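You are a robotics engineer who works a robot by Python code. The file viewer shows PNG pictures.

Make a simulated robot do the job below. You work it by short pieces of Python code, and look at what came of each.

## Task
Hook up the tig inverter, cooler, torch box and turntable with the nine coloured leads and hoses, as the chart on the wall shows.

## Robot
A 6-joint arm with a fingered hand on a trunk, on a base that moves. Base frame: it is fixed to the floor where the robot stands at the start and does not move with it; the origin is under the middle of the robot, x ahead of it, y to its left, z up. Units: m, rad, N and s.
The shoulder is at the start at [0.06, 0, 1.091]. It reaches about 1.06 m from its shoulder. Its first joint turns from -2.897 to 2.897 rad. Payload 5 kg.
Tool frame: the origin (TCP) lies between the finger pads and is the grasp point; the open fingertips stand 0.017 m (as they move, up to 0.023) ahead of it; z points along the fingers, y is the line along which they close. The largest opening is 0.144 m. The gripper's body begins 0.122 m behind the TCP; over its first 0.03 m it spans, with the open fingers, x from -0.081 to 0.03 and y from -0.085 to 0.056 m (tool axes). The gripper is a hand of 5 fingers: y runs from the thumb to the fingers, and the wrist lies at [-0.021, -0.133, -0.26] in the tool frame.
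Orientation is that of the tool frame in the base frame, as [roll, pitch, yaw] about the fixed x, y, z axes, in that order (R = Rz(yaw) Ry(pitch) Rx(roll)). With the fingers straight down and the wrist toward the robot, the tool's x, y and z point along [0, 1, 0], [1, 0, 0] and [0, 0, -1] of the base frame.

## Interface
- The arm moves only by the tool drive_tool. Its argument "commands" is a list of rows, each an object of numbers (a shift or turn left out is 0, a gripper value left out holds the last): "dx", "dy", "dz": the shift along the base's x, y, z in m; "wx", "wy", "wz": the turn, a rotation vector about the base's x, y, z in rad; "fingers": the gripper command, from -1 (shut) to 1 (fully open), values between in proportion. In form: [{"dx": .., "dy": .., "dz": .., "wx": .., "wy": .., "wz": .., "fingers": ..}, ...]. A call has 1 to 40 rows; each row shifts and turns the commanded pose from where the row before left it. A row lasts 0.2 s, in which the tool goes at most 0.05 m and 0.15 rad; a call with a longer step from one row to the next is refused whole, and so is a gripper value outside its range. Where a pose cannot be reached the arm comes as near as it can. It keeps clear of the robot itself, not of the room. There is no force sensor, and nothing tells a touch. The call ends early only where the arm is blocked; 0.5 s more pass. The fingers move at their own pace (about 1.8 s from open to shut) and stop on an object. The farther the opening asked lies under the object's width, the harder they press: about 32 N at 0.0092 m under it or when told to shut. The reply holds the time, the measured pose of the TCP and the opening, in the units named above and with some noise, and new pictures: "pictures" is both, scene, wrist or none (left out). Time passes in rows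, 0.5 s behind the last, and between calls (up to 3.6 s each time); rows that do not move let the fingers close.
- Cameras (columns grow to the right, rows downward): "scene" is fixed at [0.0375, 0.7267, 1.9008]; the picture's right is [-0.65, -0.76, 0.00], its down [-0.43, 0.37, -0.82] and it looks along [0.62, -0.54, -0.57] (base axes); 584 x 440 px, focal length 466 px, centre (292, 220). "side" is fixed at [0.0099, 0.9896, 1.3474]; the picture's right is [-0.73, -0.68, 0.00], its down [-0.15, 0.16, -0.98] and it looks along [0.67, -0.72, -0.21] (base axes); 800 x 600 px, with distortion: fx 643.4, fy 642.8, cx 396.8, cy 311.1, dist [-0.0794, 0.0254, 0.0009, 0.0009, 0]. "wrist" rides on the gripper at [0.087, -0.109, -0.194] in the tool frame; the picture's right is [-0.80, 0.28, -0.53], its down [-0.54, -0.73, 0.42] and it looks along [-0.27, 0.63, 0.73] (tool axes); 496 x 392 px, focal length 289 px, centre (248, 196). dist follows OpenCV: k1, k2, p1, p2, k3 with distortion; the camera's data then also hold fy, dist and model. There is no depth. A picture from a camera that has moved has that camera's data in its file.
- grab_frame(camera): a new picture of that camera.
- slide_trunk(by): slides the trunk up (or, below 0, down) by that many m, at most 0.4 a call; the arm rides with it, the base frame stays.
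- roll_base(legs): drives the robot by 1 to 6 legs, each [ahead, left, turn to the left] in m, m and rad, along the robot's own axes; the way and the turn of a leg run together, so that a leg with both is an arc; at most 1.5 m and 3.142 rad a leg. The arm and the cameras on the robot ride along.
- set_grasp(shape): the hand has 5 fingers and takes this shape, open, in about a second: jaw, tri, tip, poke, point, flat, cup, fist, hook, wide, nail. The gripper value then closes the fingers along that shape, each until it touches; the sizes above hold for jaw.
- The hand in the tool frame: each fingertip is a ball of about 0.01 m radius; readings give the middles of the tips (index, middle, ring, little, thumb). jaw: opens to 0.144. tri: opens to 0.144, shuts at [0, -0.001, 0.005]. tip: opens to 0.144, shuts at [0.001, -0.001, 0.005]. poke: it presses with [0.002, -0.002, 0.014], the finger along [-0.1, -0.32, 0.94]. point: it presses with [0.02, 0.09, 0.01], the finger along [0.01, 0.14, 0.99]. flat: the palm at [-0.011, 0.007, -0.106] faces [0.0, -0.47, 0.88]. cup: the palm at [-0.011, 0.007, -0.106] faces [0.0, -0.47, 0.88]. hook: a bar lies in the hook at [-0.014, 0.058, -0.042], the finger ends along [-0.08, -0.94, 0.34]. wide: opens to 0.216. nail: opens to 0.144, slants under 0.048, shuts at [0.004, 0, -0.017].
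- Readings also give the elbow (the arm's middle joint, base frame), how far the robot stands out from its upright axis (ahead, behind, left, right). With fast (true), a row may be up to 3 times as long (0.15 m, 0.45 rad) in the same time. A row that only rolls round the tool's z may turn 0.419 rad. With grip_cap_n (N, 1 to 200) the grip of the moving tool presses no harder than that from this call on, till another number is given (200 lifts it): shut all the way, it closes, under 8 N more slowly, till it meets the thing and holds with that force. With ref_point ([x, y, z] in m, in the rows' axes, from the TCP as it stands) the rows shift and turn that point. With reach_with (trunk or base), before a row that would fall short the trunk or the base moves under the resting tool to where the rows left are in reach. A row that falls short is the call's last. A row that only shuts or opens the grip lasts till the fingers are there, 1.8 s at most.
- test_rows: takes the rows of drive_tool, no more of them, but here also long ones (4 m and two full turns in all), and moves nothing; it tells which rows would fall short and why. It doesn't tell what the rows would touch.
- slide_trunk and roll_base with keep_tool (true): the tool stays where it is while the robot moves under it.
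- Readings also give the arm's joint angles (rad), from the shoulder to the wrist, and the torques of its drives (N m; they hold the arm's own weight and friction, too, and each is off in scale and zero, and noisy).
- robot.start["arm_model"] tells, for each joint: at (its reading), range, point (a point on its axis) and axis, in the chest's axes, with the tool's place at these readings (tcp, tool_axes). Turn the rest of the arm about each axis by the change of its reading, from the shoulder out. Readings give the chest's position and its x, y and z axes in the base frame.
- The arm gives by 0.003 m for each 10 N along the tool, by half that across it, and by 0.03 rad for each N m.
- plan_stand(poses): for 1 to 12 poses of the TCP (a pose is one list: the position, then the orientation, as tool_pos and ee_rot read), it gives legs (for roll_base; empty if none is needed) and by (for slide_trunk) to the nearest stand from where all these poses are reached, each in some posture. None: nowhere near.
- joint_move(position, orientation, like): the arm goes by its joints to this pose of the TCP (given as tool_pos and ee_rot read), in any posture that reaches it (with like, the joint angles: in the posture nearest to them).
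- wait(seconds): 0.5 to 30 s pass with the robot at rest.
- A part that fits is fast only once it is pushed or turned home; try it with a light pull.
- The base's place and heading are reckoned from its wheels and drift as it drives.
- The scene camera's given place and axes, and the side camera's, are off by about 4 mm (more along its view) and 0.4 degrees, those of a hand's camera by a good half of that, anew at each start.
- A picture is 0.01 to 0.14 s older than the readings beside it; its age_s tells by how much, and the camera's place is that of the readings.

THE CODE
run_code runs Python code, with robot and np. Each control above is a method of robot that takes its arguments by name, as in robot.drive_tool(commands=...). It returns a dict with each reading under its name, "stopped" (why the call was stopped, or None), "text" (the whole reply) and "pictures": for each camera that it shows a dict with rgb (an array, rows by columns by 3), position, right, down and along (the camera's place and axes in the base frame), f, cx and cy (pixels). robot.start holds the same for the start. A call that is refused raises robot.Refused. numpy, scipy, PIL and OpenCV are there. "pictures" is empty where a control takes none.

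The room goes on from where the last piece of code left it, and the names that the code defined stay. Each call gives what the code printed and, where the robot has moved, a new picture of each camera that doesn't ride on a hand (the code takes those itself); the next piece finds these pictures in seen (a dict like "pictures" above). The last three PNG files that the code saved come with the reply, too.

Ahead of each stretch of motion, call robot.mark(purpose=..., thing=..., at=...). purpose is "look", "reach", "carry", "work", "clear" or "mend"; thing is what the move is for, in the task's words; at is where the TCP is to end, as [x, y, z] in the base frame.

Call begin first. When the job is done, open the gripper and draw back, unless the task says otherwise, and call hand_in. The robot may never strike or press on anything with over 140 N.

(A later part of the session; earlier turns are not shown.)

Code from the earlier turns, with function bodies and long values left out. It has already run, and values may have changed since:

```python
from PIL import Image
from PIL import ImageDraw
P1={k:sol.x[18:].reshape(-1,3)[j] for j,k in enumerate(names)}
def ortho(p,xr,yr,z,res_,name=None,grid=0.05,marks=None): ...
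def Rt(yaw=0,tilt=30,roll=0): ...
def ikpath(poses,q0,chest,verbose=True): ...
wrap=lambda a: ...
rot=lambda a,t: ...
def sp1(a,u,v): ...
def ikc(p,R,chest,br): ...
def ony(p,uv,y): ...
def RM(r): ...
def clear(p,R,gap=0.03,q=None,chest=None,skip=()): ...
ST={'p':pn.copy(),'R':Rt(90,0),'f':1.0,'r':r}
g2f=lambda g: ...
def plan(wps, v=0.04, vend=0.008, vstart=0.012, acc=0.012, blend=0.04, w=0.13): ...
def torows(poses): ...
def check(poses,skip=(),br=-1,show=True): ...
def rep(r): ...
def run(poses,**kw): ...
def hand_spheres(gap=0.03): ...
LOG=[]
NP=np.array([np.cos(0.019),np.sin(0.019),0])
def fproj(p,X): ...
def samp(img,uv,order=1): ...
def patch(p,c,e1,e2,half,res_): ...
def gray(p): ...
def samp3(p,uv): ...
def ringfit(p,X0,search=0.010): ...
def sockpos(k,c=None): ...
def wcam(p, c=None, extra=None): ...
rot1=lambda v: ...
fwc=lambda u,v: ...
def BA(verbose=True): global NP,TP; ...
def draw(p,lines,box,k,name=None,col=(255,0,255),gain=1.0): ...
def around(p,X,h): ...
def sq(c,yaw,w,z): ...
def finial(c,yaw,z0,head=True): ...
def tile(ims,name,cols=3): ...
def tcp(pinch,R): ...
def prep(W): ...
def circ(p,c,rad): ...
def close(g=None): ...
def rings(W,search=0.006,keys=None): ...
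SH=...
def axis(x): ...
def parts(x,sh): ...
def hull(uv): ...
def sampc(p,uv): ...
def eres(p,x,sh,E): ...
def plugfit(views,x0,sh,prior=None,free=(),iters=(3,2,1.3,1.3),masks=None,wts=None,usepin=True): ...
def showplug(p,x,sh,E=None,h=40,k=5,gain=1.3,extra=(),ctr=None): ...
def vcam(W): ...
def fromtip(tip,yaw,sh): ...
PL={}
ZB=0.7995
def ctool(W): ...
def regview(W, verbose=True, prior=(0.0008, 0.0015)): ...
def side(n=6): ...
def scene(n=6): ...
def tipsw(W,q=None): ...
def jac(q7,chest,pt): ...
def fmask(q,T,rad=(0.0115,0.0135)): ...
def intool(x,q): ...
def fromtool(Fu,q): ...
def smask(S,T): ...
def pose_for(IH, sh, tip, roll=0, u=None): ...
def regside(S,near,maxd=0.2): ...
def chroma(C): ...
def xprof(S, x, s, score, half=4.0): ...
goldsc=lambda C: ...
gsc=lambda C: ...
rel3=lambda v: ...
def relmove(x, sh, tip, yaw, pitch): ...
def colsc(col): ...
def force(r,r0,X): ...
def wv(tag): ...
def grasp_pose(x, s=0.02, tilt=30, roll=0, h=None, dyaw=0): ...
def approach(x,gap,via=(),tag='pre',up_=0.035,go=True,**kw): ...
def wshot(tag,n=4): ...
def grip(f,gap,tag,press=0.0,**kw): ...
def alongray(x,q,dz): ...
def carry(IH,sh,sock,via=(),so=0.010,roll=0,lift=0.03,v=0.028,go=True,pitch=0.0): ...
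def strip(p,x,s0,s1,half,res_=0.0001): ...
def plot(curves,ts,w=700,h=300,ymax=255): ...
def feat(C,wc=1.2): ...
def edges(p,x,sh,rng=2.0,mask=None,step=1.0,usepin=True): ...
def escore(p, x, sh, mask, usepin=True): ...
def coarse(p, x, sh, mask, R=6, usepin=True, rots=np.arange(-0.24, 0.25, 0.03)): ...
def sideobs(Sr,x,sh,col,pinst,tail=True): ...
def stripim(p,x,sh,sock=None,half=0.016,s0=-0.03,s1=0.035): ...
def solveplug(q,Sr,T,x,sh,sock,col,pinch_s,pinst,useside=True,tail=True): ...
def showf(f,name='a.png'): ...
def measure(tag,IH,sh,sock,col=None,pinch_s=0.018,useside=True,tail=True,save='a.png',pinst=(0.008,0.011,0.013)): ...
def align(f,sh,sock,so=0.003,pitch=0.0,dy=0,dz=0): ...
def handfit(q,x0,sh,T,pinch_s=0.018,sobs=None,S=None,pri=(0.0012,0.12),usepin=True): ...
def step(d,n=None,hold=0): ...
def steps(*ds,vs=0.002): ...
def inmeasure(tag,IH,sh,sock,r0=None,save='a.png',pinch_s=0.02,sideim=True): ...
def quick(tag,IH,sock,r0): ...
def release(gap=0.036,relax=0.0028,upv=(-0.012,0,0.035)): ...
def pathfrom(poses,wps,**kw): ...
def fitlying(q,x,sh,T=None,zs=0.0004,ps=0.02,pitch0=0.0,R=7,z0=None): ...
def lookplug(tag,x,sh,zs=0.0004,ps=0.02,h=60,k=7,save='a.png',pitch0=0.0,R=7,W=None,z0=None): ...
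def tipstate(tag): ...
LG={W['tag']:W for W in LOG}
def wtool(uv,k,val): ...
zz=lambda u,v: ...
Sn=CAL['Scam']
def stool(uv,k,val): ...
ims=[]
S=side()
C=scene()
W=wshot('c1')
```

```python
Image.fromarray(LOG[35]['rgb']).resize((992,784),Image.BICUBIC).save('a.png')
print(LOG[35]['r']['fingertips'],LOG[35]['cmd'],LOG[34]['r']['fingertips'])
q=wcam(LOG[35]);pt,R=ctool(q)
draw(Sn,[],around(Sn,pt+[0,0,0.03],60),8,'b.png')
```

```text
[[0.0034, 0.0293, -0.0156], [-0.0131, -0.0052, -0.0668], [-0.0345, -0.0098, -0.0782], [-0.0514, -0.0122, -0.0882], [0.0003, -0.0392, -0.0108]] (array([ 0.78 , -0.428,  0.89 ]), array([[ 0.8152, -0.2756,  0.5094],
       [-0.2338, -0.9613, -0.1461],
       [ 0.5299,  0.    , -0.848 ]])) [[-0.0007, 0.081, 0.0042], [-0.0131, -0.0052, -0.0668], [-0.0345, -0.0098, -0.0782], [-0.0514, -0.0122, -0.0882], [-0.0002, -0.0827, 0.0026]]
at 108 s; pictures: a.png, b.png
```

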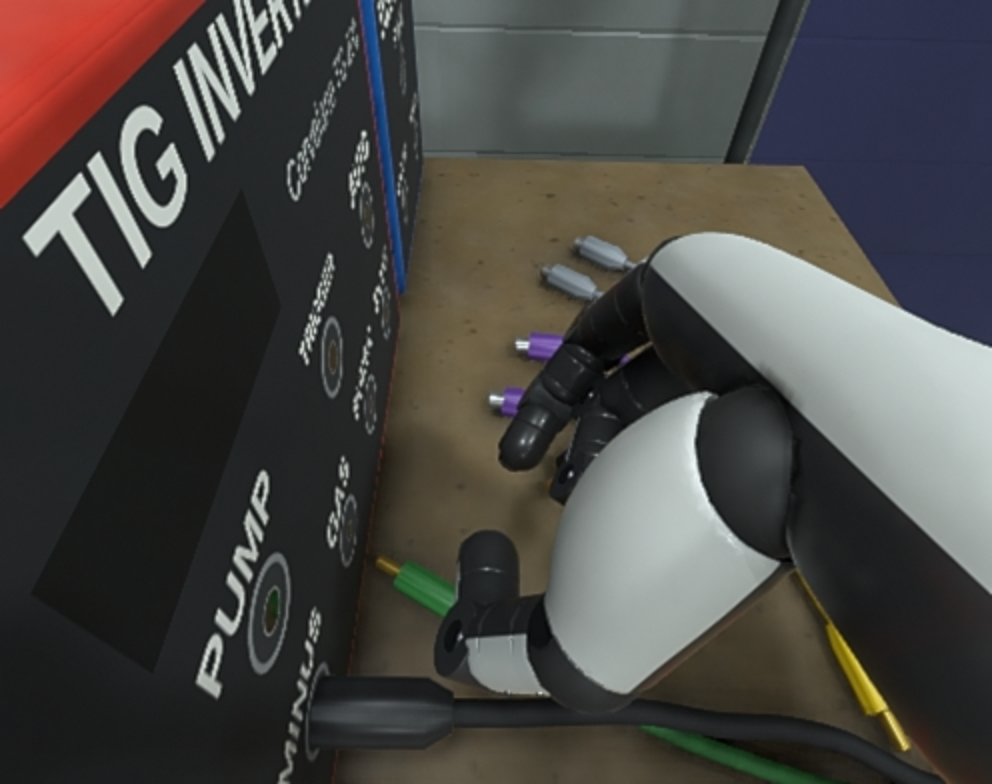

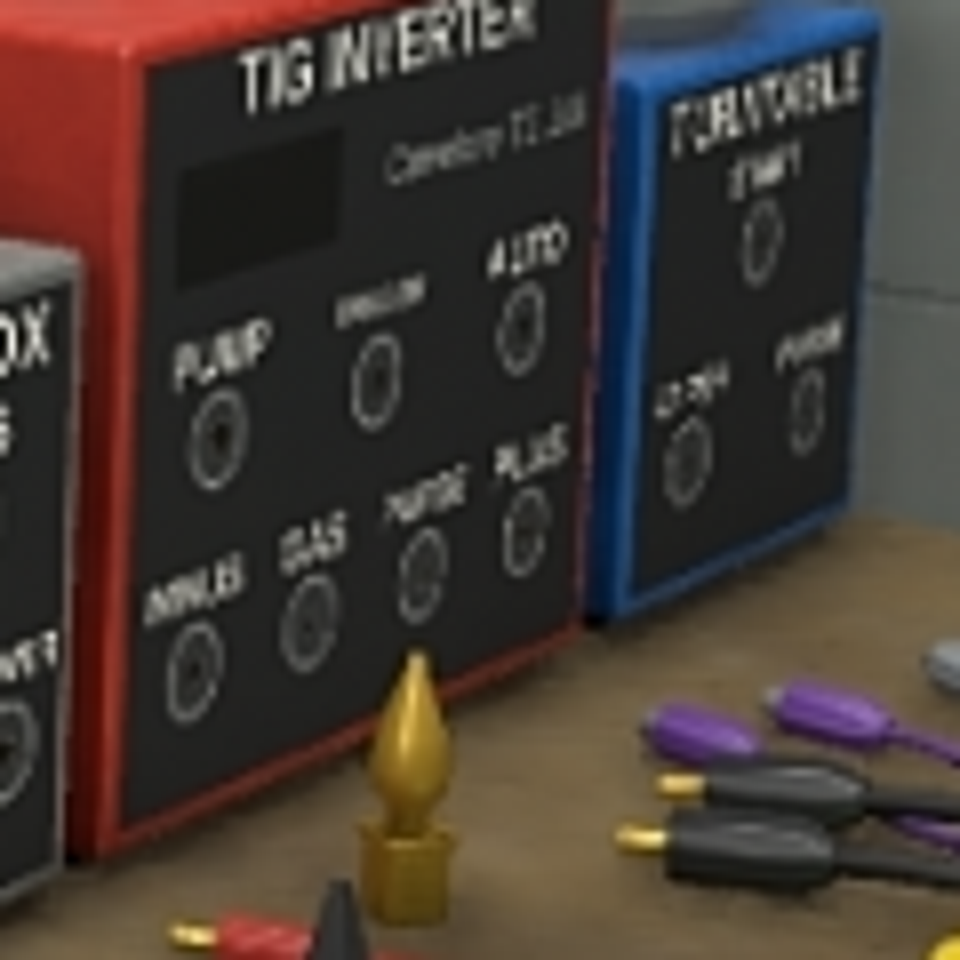

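```python
def ytr(R):
    # yaw, tilt, roll as in Rt
    from scipy.optimize import least_squares as ls
    s=ls(lambda a:(Rt(*a)-R).ravel(),[0,30,0]);return s.x.round(1)
for i in [0,9,13,20,31,34,35,36,39,42,43,44,45]:
    p=LOG[i];print(i,p['tag'],p['cmd'][0].round(4),ytr(p['cmd'][1]),p['r']['fingertips'][1:4])
S=side(10)
pt=ST['p'];R=ST['R'];HS=hand_spheres(0.0)
ims=[draw(S,[],around(S,pt+[-0.02,0,0.04],50),7,gain=1.6),draw(S,[circ(S,R@h[:3]+pt,h[3]) for h in HS],around(S,pt+[-0.02,0,0.04],50),7,gain=1.6)]
tile(ims,'a.png',2)
```

```text
0 afterbase [ 0.4791 -0.4017  1.2884] [90.5  0.1  0. ] [[-0.0126, -0.005, -0.0666], [-0.035, -0.0105, -0.0782], [-0.0515, -0.0116, -0.0882]]
9 pre_g2 [ 0.7351 -0.1789  0.8494] [ 3.2 30.  -0. ] [[-0.0117, -0.0058, -0.0688], [-0.0345, -0.0093, -0.0802], [-0.0512, -0.0118, -0.0889]]
13 grip_g2 [ 0.7485 -0.1802  0.8154] [ 3.4 30.   4. ] [[-0.0125, -0.0054, -0.0751], [-0.0348, -0.0092, -0.0859], [-0.0509, -0.0095, -0.0937]]
20 grip_k1 [ 0.6876 -0.4462  0.8179] [13.1 28.   2. ] [[-0.0118, -0.0062, -0.0757], [-0.0346, -0.0103, -0.0861], [-0.0507, -0.0102, -0.0942]]
31 grip_g2c [ 0.8085 -0.4269  0.8136] [-22.7  31.    9. ] [[-0.0125, -0.0057, -0.0751], [-0.0351, -0.0102, -0.0857], [-0.0516, -0.0103, -0.0946]]
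34 nail_open [ 0.755 -0.425  0.925] [-12.  30.  -0.] [[-0.0131, -0.0052, -0.0668], [-0.0345, -0.0098, -0.0782], [-0.0514, -0.0122, -0.0882]]
35 nail28 [ 0.78  -0.428  0.89 ] [-16.  32.  -0.] [[-0.0131, -0.0052, -0.0668], [-0.0345, -0.0098, -0.0782], [-0.0514, -0.0122, -0.0882]]
36 pre_g2d [ 0.8003 -0.4282  0.8445] [-22.7  32.    4. ] [[-0.0116, -0.0052, -0.0671], [-0.0352, -0.0108, -0.0783], [-0.051, -0.0111, -0.0876]]
39 grip_g2d [ 0.8044 -0.426   0.8126] [-22.6  32.    4. ] [[-0.0124, -0.0054, -0.0787], [-0.0348, -0.0097, -0.0902], [-0.0517, -0.0087, -0.098]]
42 grip_g2e [ 0.7994 -0.4373  0.8138] [-24.1  35.   -4. ] [[-0.0118, -0.0058, -0.0744], [-0.0356, -0.0095, -0.0862], [-0.051, -0.0099, -0.094]]
43 down [ 0.8014 -0.4351  0.8132] [-26.   33.    1.2] [[-0.0118, -0.0052, -0.067], [-0.0347, -0.0102, -0.079], [-0.0514, -0.011, -0.0886]]
44 grip_g2f [ 0.8014 -0.4351  0.8132] [-26.   33.    1.2] [[-0.0118, -0.005, -0.0674], [-0.0347, -0.0102, -0.079], [-0.0514, -0.011, -0.0886]]
45 so_IGAS3 [ 0.7976 -0.4371  0.871 ] [ 6.8 31.8  2.2] [[-0.0125, -0.003, -0.0839], [-0.0353, -0.0055, -0.0931], [-0.0525, -0.0073, -0.1]]
at 108 s; pictures: a.png
```

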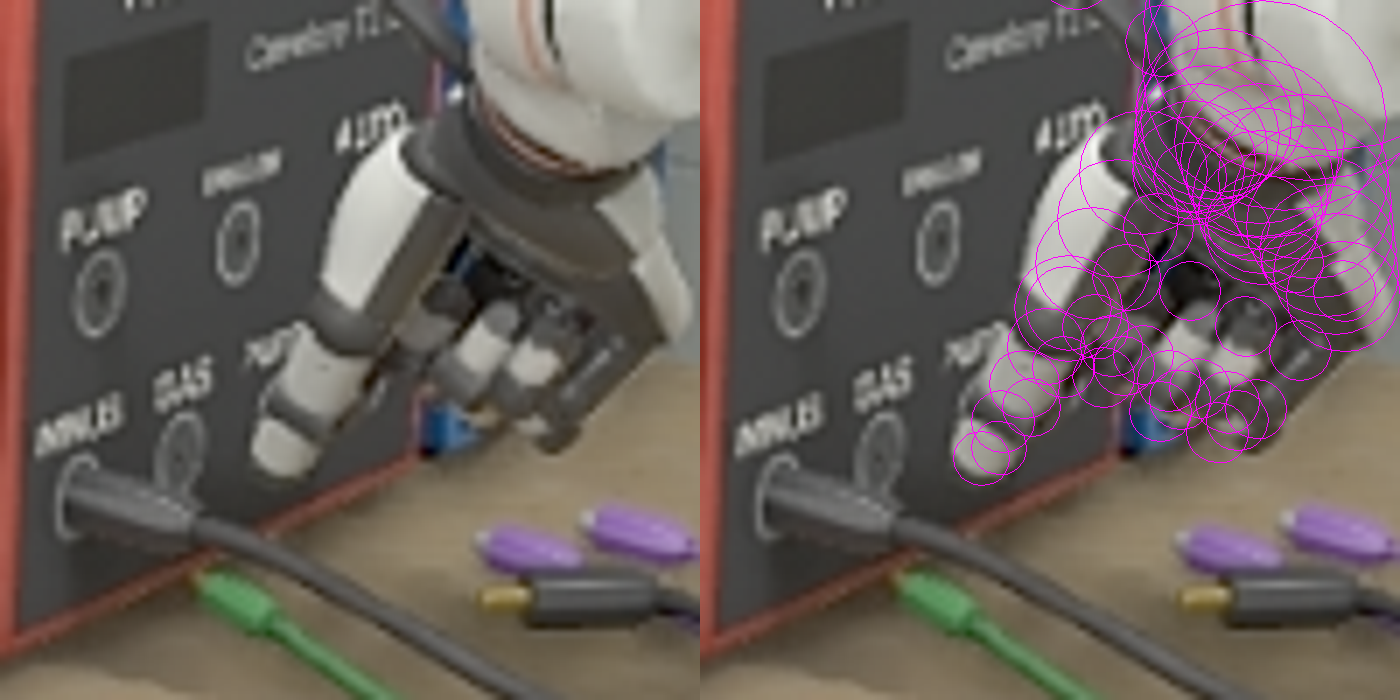

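```python
print(SH,PL.keys())
x0=np.r_[0.8267,-0.4362,ZB+0.008,np.radians(-30),0]
f=lookplug('c2',x0,SH['hose'],save=None);xg=f['x']
g,R=grasp_pose(xg,s=0.023,tilt=32,roll=2,h=0.0152,dyaw=14);print(g,ytr(R))
g=g+np.array([0,-0.002,0])
ps=plan([(g+[-0.002,-0.004,0.03],R,0.027),(g+[0,0,0.008],R,0.027,0.01),(g,R,0.027,0.005)],v=0.014,vstart=0.004,vend=0.004,w=0.08,blend=0.01)
check(ps,skip=('bench',))
# room to the black plug
def todist(ps,a,b,r):
    best=9
    for p,R_,f_ in ps:
        HS=hand_spheres(max((f_+1)*0.072,0.0));Cc=HS[:,:3]@R_.T+p;d=b-a;t=np.clip((Cc-a)@d/(d@d),0,1)
        best=min(best,(np.linalg.norm(Cc-a-t[:,None]*d,axis=1)-HS[:,3]-r).min())
    return round(float(best),4)
print(todist(ps,P1['MINUS'],P1['MINUS']-NP*0.045,0.012))
f['im'].save('a.png')
```

```text
{'hose': {'rp': 0.0035, 'lp': 0.016, 'rb': 0.008, 'lc': 0.03, 'lb': 0.04, 'rt': 0.0055, 'gold': 1}, 'weld': {'rp': 0.0045, 'lp': 0.018, 'rb': 0.012, 'lc': 0.039, 'lb': 0.052, 'rt': 0.0058, 'gold': 1}, 'sig': {'rp': 0.005, 'lp': 0.009, 'rb': 0.01, 'lc': 0.03, 'lb': 0.042, 'rt': 0.004, 'gold': 0}} dict_keys(['g2', 'g1', 'r2', 'r1', 'k1', 'k2'])
reg ['MINUS', 'IGAS', 'IPURGE', 'PUMP', 'TRIGGER', 'AUTO'] ex [ 0.3  0.6 -1.7  0.8  0.7  0.5] px 0.05
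plug [ 0.8268 -0.4363  0.8075 -0.5269 -0.0154] yaw -30.2 moved [ 0.1 -0.1 -0. ] [0.08] arm err [-0.6  0.2  0.4]
[ 0.804  -0.424   0.8174] [-16.2  32.    2. ]
rows 10 clear (0.0186, 'inv', 63, 8) J4 1.57..2.07 J5 -0.86..-0.53 J6 0.05..0.16 elbow>=1.63 maxstep 0.12
0.0074
at 108 s; pictures: a.png
```

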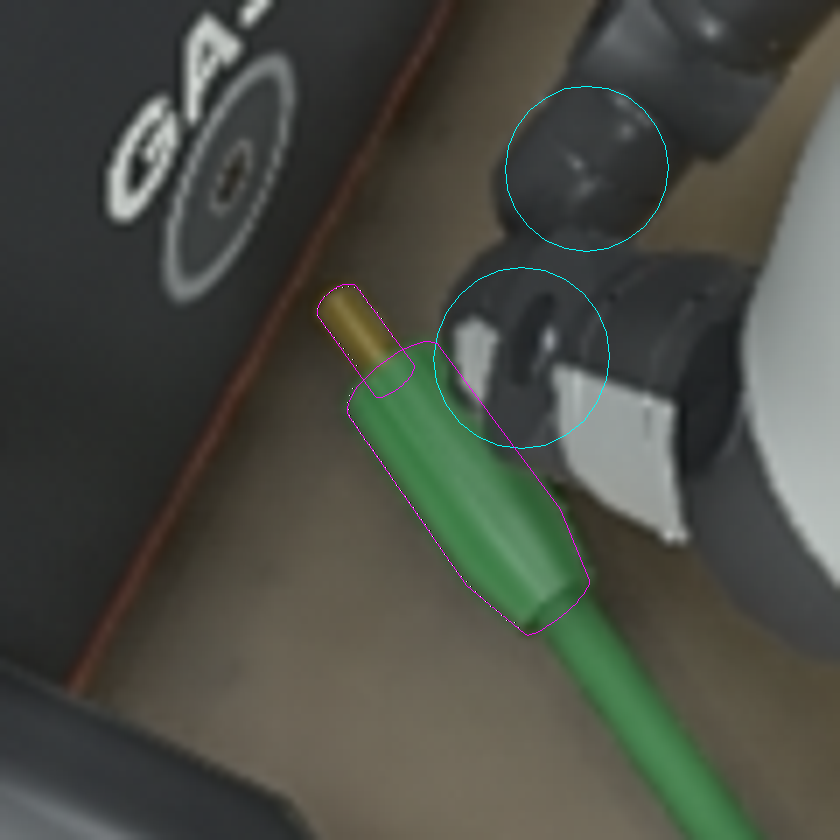

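```python
robot.mark(purpose='mend',thing='green hose plug, slid into the open for a better grasp',at=[0.764,-0.443,0.817])
g=g-[0,0,0.0008]
r=run(plan([(g+[-0.002,-0.004,0.03],R,0.027),(g+[0,0,0.008],R,0.027,0.01),(g,R,0.027,0.005)],v=0.014,vstart=0.004,vend=0.004,w=0.08,blend=0.01)+[(g,R,-1.0)],grip_cap_n=10)
print(r['fingertips'])
f=lookplug('drag_g2',xg,SH['hose'],h=45,k=8);print((f['T'][:,2]-ZB)*1e3)
```

```text
t 112.3 pos [0.8054, -0.4265, 0.8184] err mm [ 1.4 -0.5  1.8] rot err [ 0.001 -0.    -0.002] gap 0.0096 stopped None
[[0.001, 0.0153, 0.0066], [-0.0131, -0.0055, -0.0749], [-0.0362, -0.0095, -0.086], [-0.0503, -0.0113, -0.0951], [-0.0004, -0.0173, 0.0036]]
reg ['MINUS', 'IGAS', 'PUMP', 'TRIGGER'] ex [ 0.2 -1.1 -0.1 -0.2  0.  -0.6] px 0.01
plug [ 0.8271 -0.4355  0.8074 -0.4573 -0.0293] yaw -26.2 moved [ 0.3  0.8 -0. ] [0.11] arm err [1.1 0.3 1.1]
[12.5401 15.5245]
at 112 s; pictures: scene, side, a.png
```

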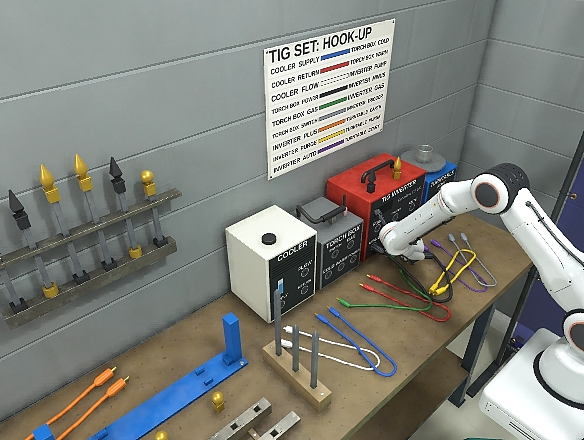

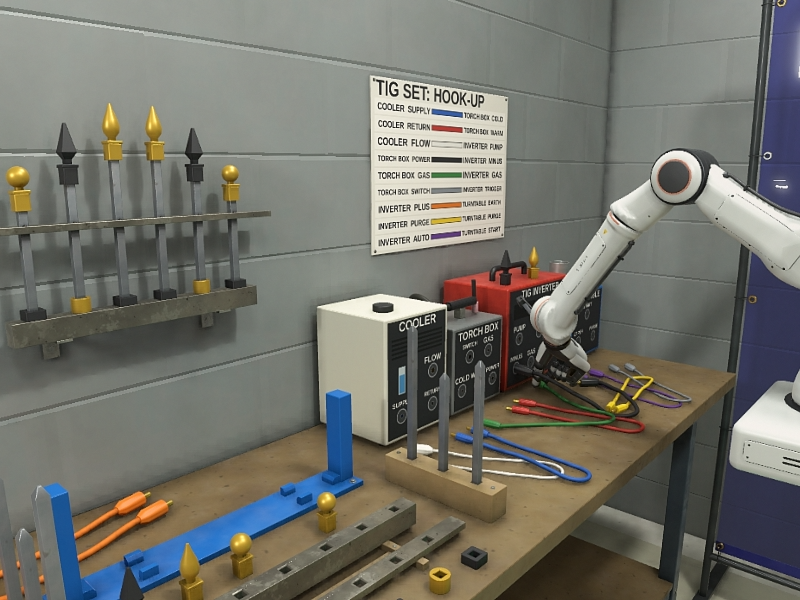

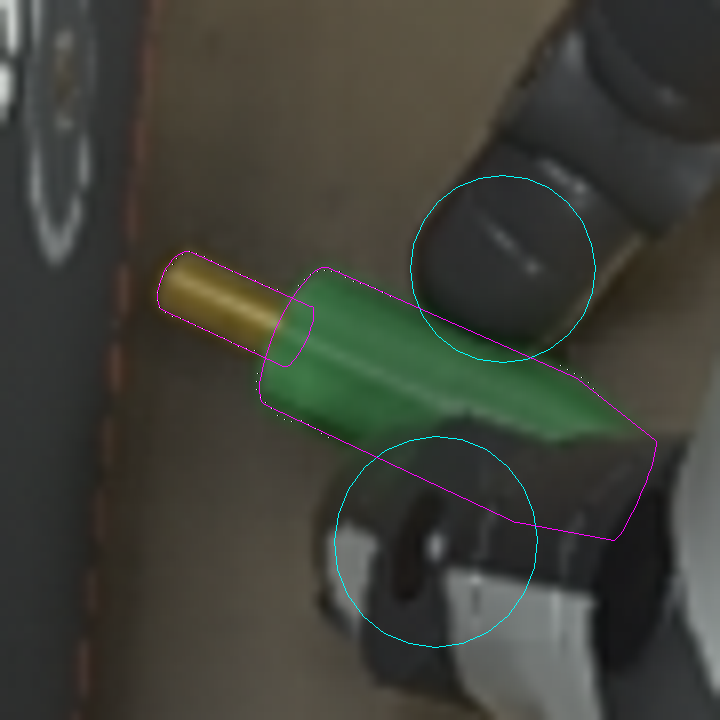

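```python
R2=Rt(-5,30,2);p2=np.array([0.764,-0.4445,ST['p'][2]+0.0015])
ps=plan([(ST['p']+[-0.008,-0.006,0.003],None),(p2+[0.006,0,0.002],R2),(p2,R2)],v=0.014,vstart=0.005,vend=0.005,w=0.08,blend=0.01)
ps+=[(p2,R2,g2f(0.028))]
ps=pathfrom(ps,[(p2+[-0.003,0,0.025],R2,0.03),(p2+[-0.014,0.002,0.083],Rt(-10,26,0),0.05)],v=0.03,vstart=0.008,vend=0.01)
r=run(ps)
r=robot.set_grasp(shape='nail');ST['f']=1.0;rep(r);print(r['fingertips'],r['text'][:200])
f=lookplug('nailpre',np.r_[0.788,-0.448,ZB+0.008,np.radians(-15),0],SH['hose'],h=70,k=5,R=12)
Image.fromarray(f['W']['rgb']).resize((992,784),Image.BICUBIC).save('b.png')
```

```text
t 115.8 pos [0.751, -0.4408, 0.9002] err mm [ 1.   1.7 -0.9] rot err [ 0.     0.005 -0.002] gap 0.0496 stopped None
t 116.7 pos [0.7506, -0.4409, 0.9003] err mm [ 0.6  1.6 -0.8] rot err [-0.001  0.005  0.   ] gap 0.1327 stopped None
[[0.0003, 0.0813, 0.0042], [-0.0127, -0.0051, -0.0666], [-0.0354, -0.0096, -0.0794], [-0.0527, -0.0116, -0.0877], [0.0001, -0.0818, 0.0033]] time: 116.7
tool_pos: [0.7506, -0.4409, 0.9003]
ee_rot: [3.139, -0.449, -0.173]
finger_gap: 0.1327
shape: nail
fingertips: [[0.0003, 0.0813, 0.0042], [-0.0127, -0.0051, -0.0666], [-0.0354, -0.0096, -0
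frames differ [28.  6.  6.  4.  0.]
reg ['MINUS', 'IGAS', 'IPURGE', 'PUMP', 'TRIGGER', 'AUTO'] ex [ 1.1  0.6 -0.5  0.  -0.3 -1. ] px 0.06
plug [ 0.787  -0.4545  0.8074 -0.567  -0.0092] yaw -32.5 moved [-1.  -6.5 -0.1] [0.3] arm err [0.4 2.5 0.1]
at 117 s; pictures: scene, side, a.png, b.png
```

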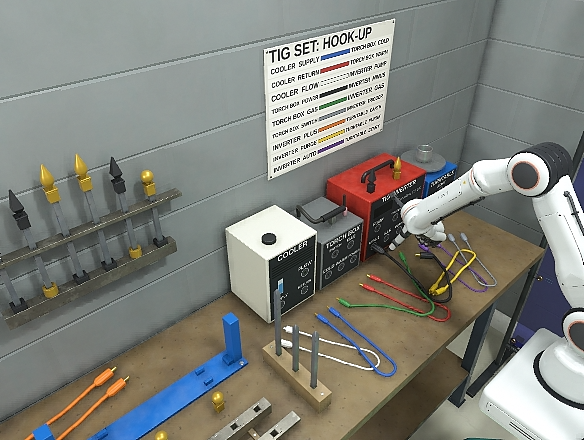

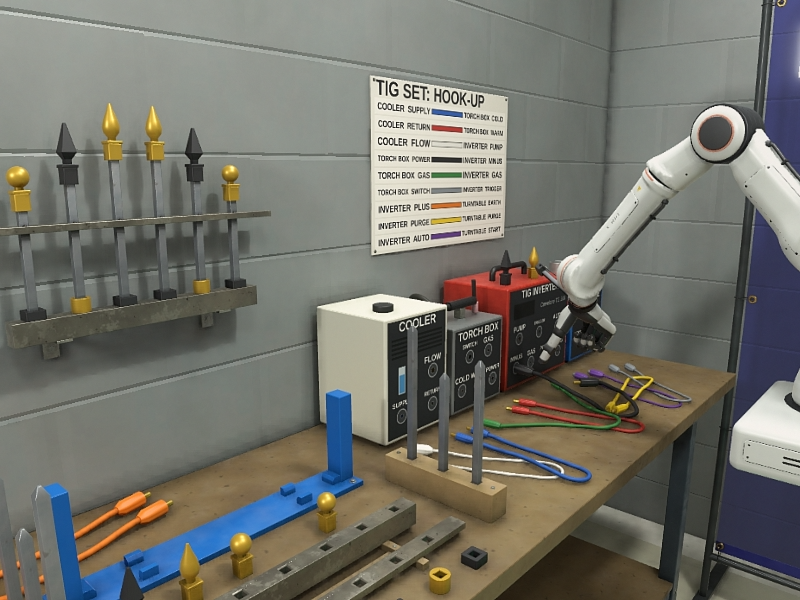

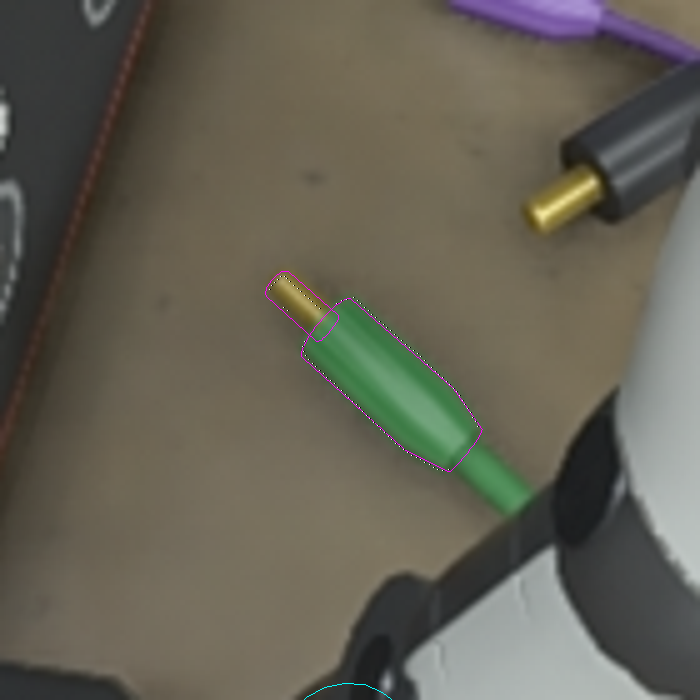

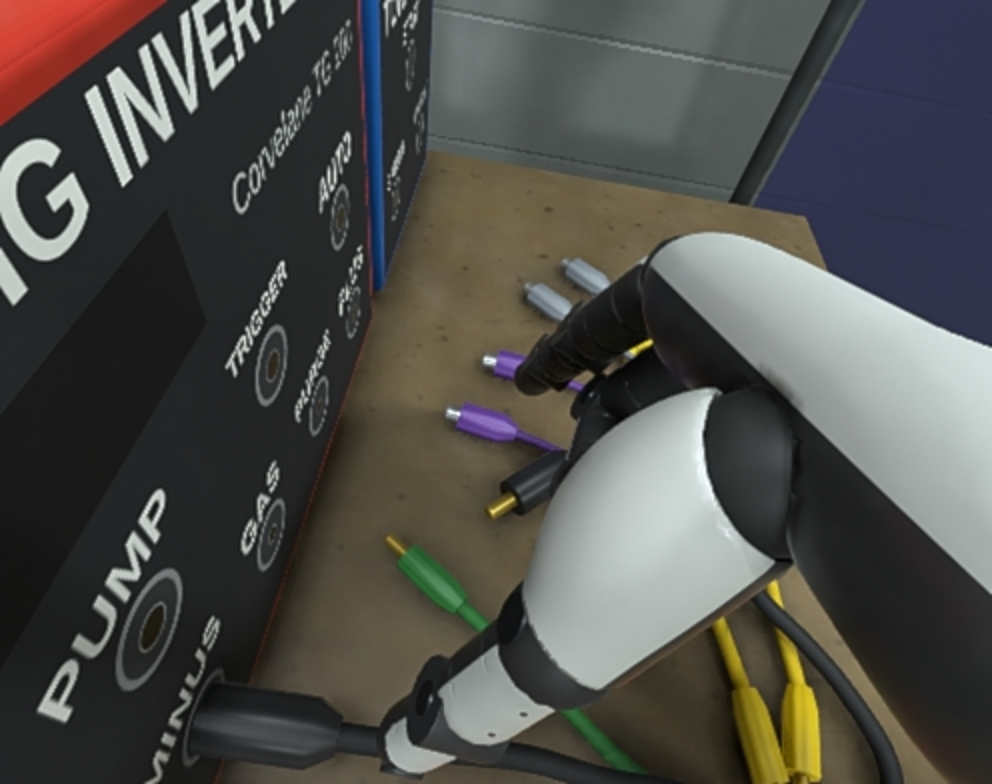

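```python
SHAPE='nail';TIPS={'tip':np.array([0.0005,0,0.005]),'nail':np.array([0.003,0.001,-0.015])};TIP=TIPS[SHAPE]
def hand_spheres(gap=0.03):
    h=gap/2+0.01;S=[]
    def cap(a,b,ra,rb,n=4):
        for s in np.linspace(0,1,n):S.append(list(np.array(a)*(1-s)+np.array(b)*s)+[ra*(1-s)+rb*s])
    if SHAPE=='nail' and gap<0.06:
        ip=(0.006,0.045+0.5*h,-0.05);ti=(0.002,-h-0.024,-0.028);tm=(0.004,-0.036-0.5*h,-0.07)
        cap((0.004,h+0.003,-0.0153),ip,0.010,0.012);cap(ip,(0.012,0.05,-0.11),0.012,0.013)
        cap((0.002,-h,-0.0145),ti,0.010,0.012,3);cap(ti,tm,0.012,0.015,3);cap(tm,(0.01,-0.032,-0.13),0.019,0.022,3)
    else:
        ip=(0.005,0.035+0.42*h,-0.045);tm=(0.004,-0.022-0.4*h,-0.07)
        cap((0.001,h,0.005),ip,0.010,0.012);cap(ip,(0.012,0.05,-0.11),0.012,0.013)
        cap((0,-h,0.004),tm,0.010,0.015,5);cap(tm,(0.01,-0.032,-0.13),0.019,0.022)
    for x,dz in[(-0.013,0),(-0.037,-0.004),(-0.058,-0.012)]:
        cap((x,0.048,-0.108+dz*.5),(x,0.053,-0.043+dz),0.011,0.011,3);cap((x,0.053,-0.043+dz),(x,0.016,-0.041+dz),0.011,0.011,3);cap((x,0.016,-0.041+dz),(x,-0.008,-0.062+dz),0.011,0.011,2)
    for x in(0.012,-0.022,-0.06): cap((x,0.04,-0.115),(-0.021+(x+0.021)*0.5,-0.06,-0.175),0.02,0.028,6)
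    cap((-0.021,-0.075,-0.187),(-0.021,-0.133,-0.26),0.04,0.058,4)
    cap((0.087,-0.109,-0.194),(0.095,-0.128,-0.216),0.022,0.022,2);cap((0.087,-0.115,-0.2),(0.02,-0.085,-0.19),0.012,0.012,3)
    return np.array(S)
def grasp_pose(x,s=0.02,tilt=30,roll=0,h=None,dyaw=0):
    # h: height of the thumb tip's middle over the bench
    R=Rt(np.degrees(x[3])+dyaw,tilt,roll);c=x[:3]-axis(x)*s
    th=np.array([0,-0.02,0.004]) if SHAPE=='tip' else np.array([0.002,-0.024,-0.0144])
    zth=ZB+((0.0152 if SHAPE=='tip' else 0.012) if h is None else h);p=tcp(c,R);p[2]=zth-(R@th)[2]
    return p,R
xg=f['x'].copy()
g,R=grasp_pose(xg,s=0.02,tilt=26,roll=0,dyaw=6);print(g,ytr(R))
ps=plan([(ST['p']+[0.004,0,-0.012],Rt(-16,26,0),0.028,0.003)],vstart=0.003,vend=0.004,w=0.05)
ps=[(p,R_,g2f(0.028)) for p,R_,_ in ps]
ps=pathfrom(ps,[(g+[-0.003,0,0.045],R,0.028),(g+[0,0,0.022],R,0.028)],v=0.014,vstart=0.005,vend=0.005,w=0.06)
check(ps);check([(g,R,g2f(0.028))],skip=('bench',));print(len(ps),todist(ps[4:]+[(g,R,g2f(0.028))],P1['MINUS'],P1['MINUS']-NP*0.045,0.012),todist(ps[4:]+[(g,R,g2f(0.028))],P1['MINUS']-NP*0.05,np.array([0.68,-0.363,0.83]),0.005))
```

```text
[ 0.7741 -0.4446  0.7977] [-26.5  26.    0. ]
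rows 34 clear (0.0002, 'inv', 64, 33) J4 2.10..2.37 J5 -1.07..-0.82 J6 -0.15..0.04 elbow>=1.54 maxstep 0.06
rows 1 clear (0.0002, 'inv', 64, 0) J4 2.33..2.33 J5 -1.04..-1.04 J6 0.06..0.06 elbow>=1.52 maxstep 0.00
34 0.0087 0.0051
at 117 s; pictures: none, as the robot has not moved
```

```python
g,R=grasp_pose(xg,s=0.02,tilt=27,roll=0,dyaw=10.5);print(g,ytr(R))
ps=plan([(ST['p']+[0.004,0,-0.015],Rt(-15,27,0),0.028,0.004),(g+[-0.003,0,0.05],R,0.028,0.012),(g+[0,0,0.022],R,0.028,0.012)],v=0.03,vstart=0.003,vend=0.005,w=0.13)
ps=[(p,R_,g2f(0.028)) for p,R_,_ in ps]
check(ps);check([(g,R,g2f(0.028))],skip=('bench',))
robot.mark(purpose='reach',thing='green hose plug',at=g.round(3).tolist())
r=run(ps,grip_cap_n=200);print(r['fingertips'])
f=lookplug('nail_over',xg,SH['hose'],h=60,k=7);print((f['T'][:,2]-ZB)*1e3)
S=side(10);pt,Rm=ctool(f['q']);HS=hand_spheres(0.028)
ims=[draw(S,[],around(S,pt+[-0.02,0,0.04],50),7,gain=1.6),draw(S,[circ(S,Rm@h[:3]+pt,h[3]) for h in HS],around(S,pt+[-0.02,0,0.04],50),7,gain=1.6)]
tile(ims,'b.png',2)
```

```text
[ 0.7744 -0.4444  0.7978] [-22.  27.   0.]
rows 12 clear (0.0132, 'inv', 64, 11) J4 2.11..2.26 J5 -0.98..-0.83 J6 -0.13..0.05 elbow>=1.61 maxstep 0.04
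rows 1 clear (0.0132, 'inv', 64, 0) J4 2.20..2.20 J5 -0.96..-0.96 J6 0.08..0.08 elbow>=1.59 maxstep 0.00
t 120.5 pos [0.7728, -0.4446, 0.8218] err mm [-1.6 -0.2  2. ] rot err [ 0.001  0.008 -0.002] gap 0.0286 stopped None
[[0.0023, 0.0234, -0.016], [-0.0119, -0.0053, -0.0671], [-0.0342, -0.0093, -0.0773], [-0.0509, -0.0122, -0.0884], [0.003, -0.0258, -0.0178]]
reg ['IGAS', 'PUMP', 'TRIGGER'] ex [ 0.5 -0.  -0.9  0.8 -0.5 -0.1] px 0.01
plug [ 0.7867 -0.4552  0.8075 -0.5975 -0.0153] yaw -34.2 moved [-0.3 -0.7  0. ] [0.13] arm err [-0.4 -0.1 -0. ]
[35.627  37.4319]
at 120 s; pictures: scene, side, a.png, b.png
```

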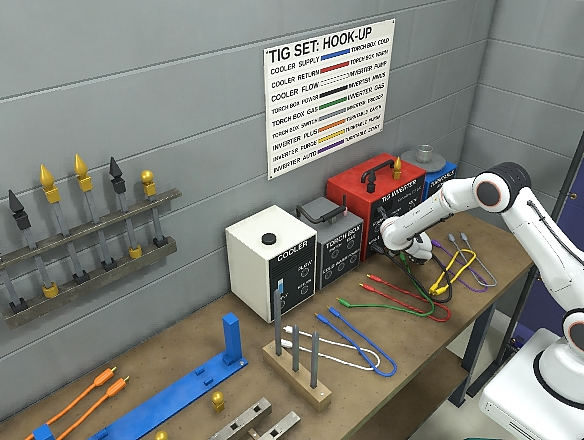

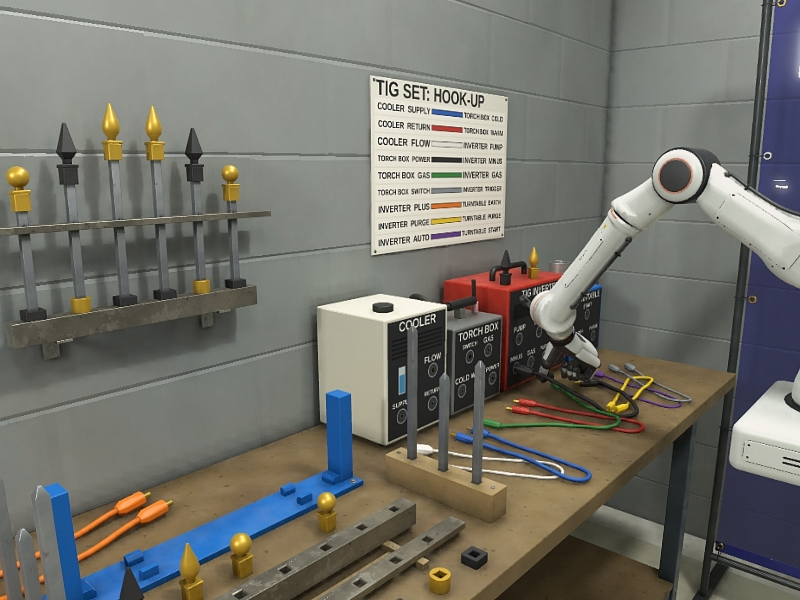

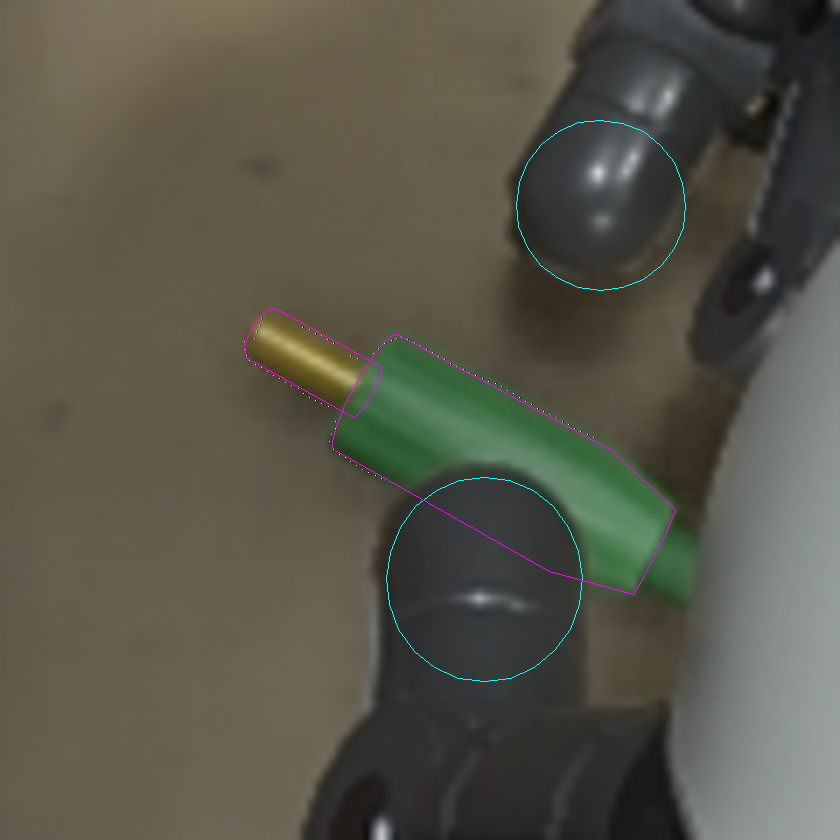

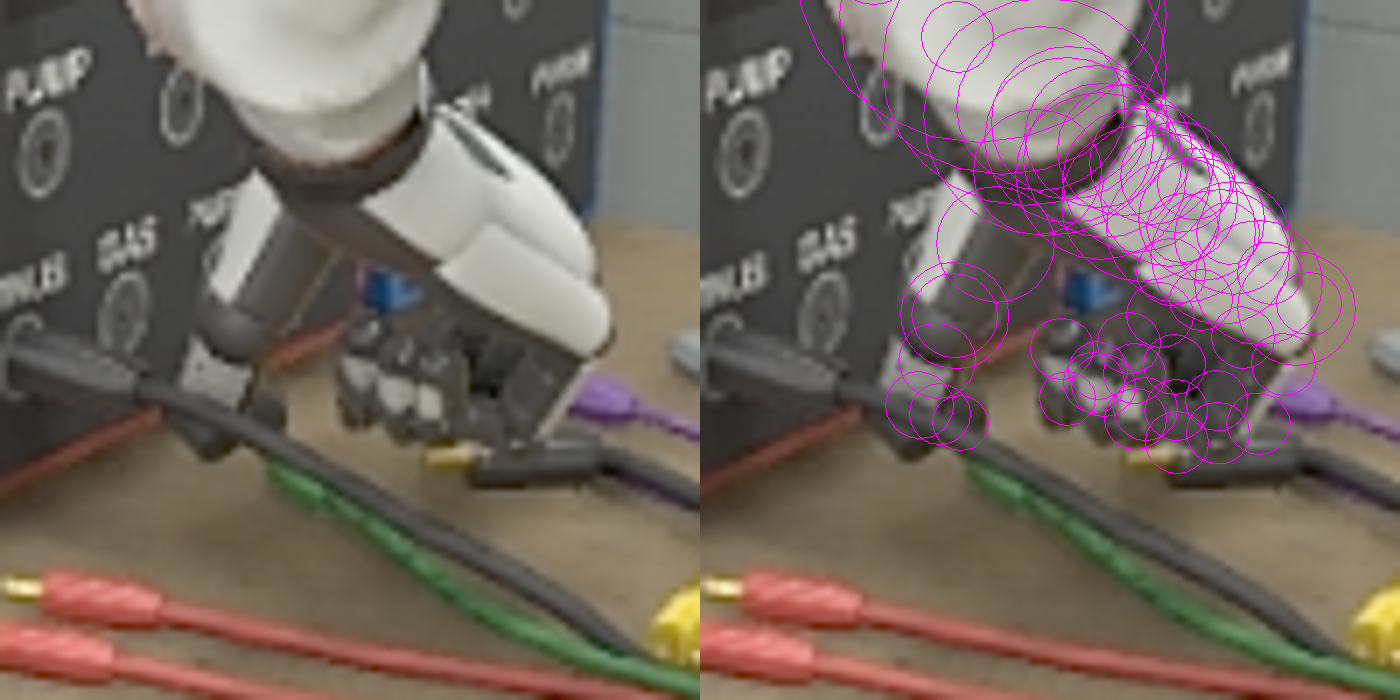

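```python
xg=f['x'].copy();g,R=grasp_pose(xg,s=0.02,tilt=27,roll=0,dyaw=-22-np.degrees(xg[3]));gc=g.copy();gc[2]=ST['p'][2]-0.025;r0=ST['r']
r=run(plan([(gc+[0,0,0.008],R,0.028),(gc,R,0.028,0.004)],v=0.01,vstart=0.006,vend=0.003,blend=0.004))
q=tipstate('nail_down');T=tipsw(LOG[-1],q)
showplug(q,xg,SH['hose'],None,h=50,k=8,extra=[circ(q,t,0.01) for t in T]).save('a.png')
```

```text
t 121.5 pos [0.7739, -0.4436, 0.797] err mm [-0.5  1.   2.2] rot err [ 0.006 -0.002 -0.001] gap 0.0286 stopped None
nail_down tips over bench [12.9 15.7] [[0.0023, 0.0234, -0.016], [0.0037, -0.0265, -0.018]] force [ 1.5 -1.   3.5]
at 122 s; pictures: scene, side, a.png
```

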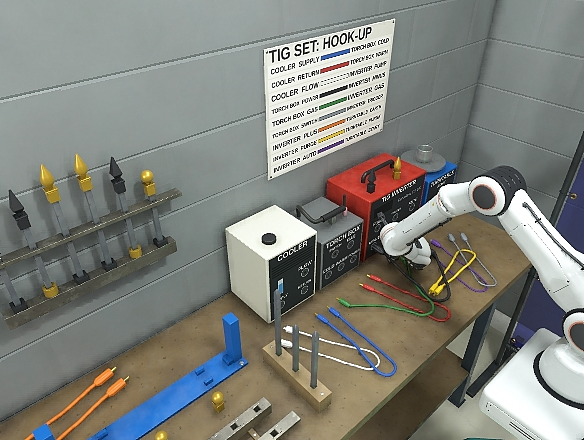

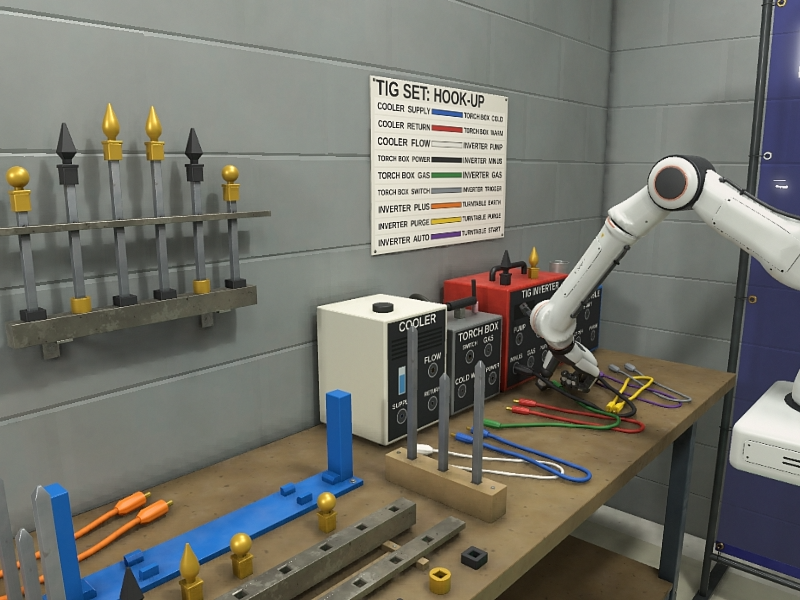

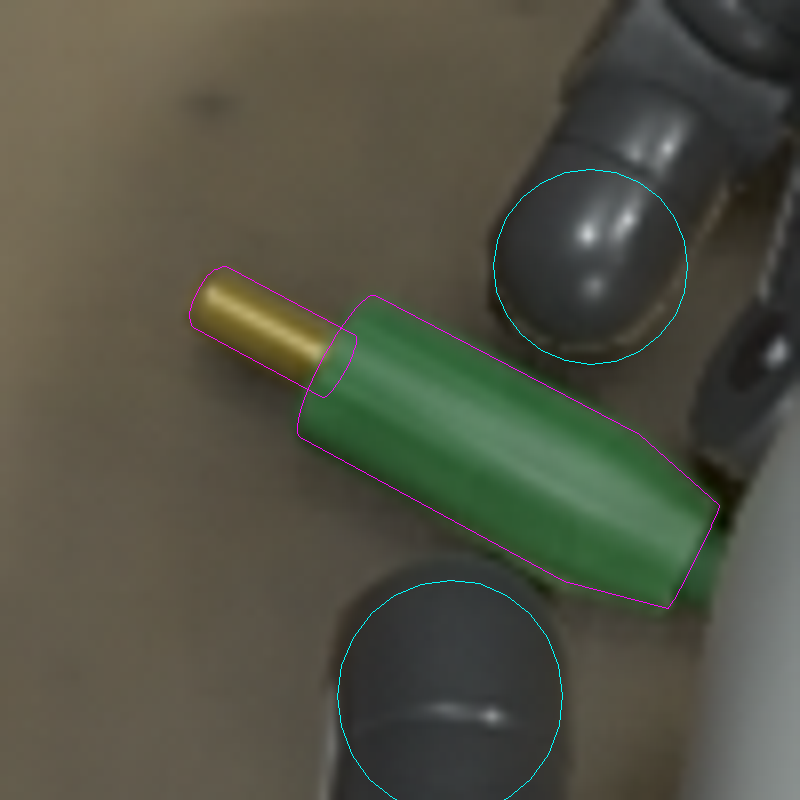

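```python
S=side(10);pt,Rm=ctool(q)
im0=draw(S,[],around(S,pt+[-0.02,0,0.025],35),10,gain=1.8)
r=run([(gc,R,-1.0)],grip_cap_n=5);print(r['fingertips'],force(r,r0,gc)[0])
f=lookplug('nail_shut',xg,SH['hose'],h=45,k=8,save=None,zs=0.002,ps=0.05);print((f['T'][:,2]-ZB)*1e3)
S=side(10)
tile([f['im'],draw(S,[],around(S,pt+[-0.02,0,0.025],35),10,gain=1.8),im0],'a.png',3)
```

```text
t 123.4 pos [0.7737, -0.4434, 0.7965] err mm [-0.7  1.2  1.7] rot err [ 0.007 -0.    -0.001] gap 0.0096 stopped None
[[0.0051, 0.0144, -0.0147], [-0.0121, -0.0062, -0.0696], [-0.0345, -0.0104, -0.0805], [-0.0504, -0.0106, -0.0903], [0.0025, -0.0183, -0.0178]] [ 2.  -1.4  2. ]
reg ['IGAS', 'IPURGE', 'PUMP', 'TRIGGER'] ex [ 0.4 -0.2 -1.1  0.   1.  -0.6] px 0.02
plug [ 0.7891 -0.4511  0.8063 -0.5836 -0.1071] yaw -33.4 moved [ 2.4  4.1 -1.2] [0.22] arm err [-0.4  1.3  2. ]
[12.5805 14.3773]
at 123 s; pictures: scene, side
```

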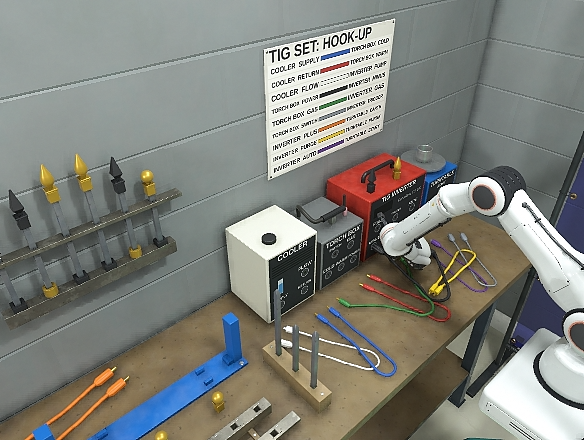

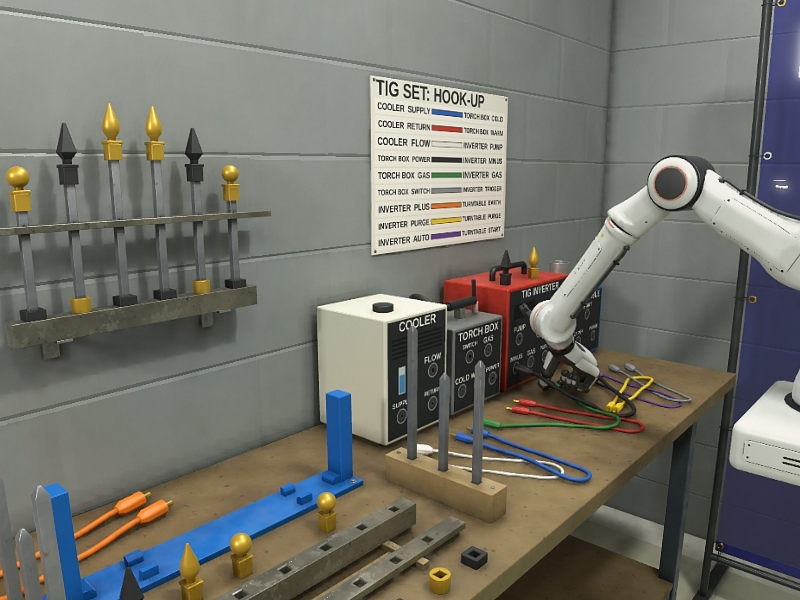

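View a.png

```text
The path a.png is not an absolute path, it should start with `/`. Maybe you meant /a.png?
```

```python
f=lookplug('nail_shut2',xg,SH['hose'],h=45,k=8,save=None,zs=0.001,ps=0.03);print((f['T'][:,2]-ZB)*1e3)
S=side(10)
tile([f['im'],draw(S,[],around(S,pt+[-0.02,0,0.025],35),10,gain=1.8)],'b.png',2)
im0.save('c.png')
```

```text
reg ['IGAS', 'IPURGE', 'PUMP', 'TRIGGER'] ex [ 0.4 -0.2 -1.1  0.   1.  -0.6] px 0.02
plug [ 0.7892 -0.4509  0.8066 -0.5744 -0.084 ] yaw -32.9 moved [ 2.5  4.3 -0.8] [0.28] arm err [-0.4  1.3  2. ]
[12.5795 14.377 ]
at 123 s; pictures: b.png, c.png
```

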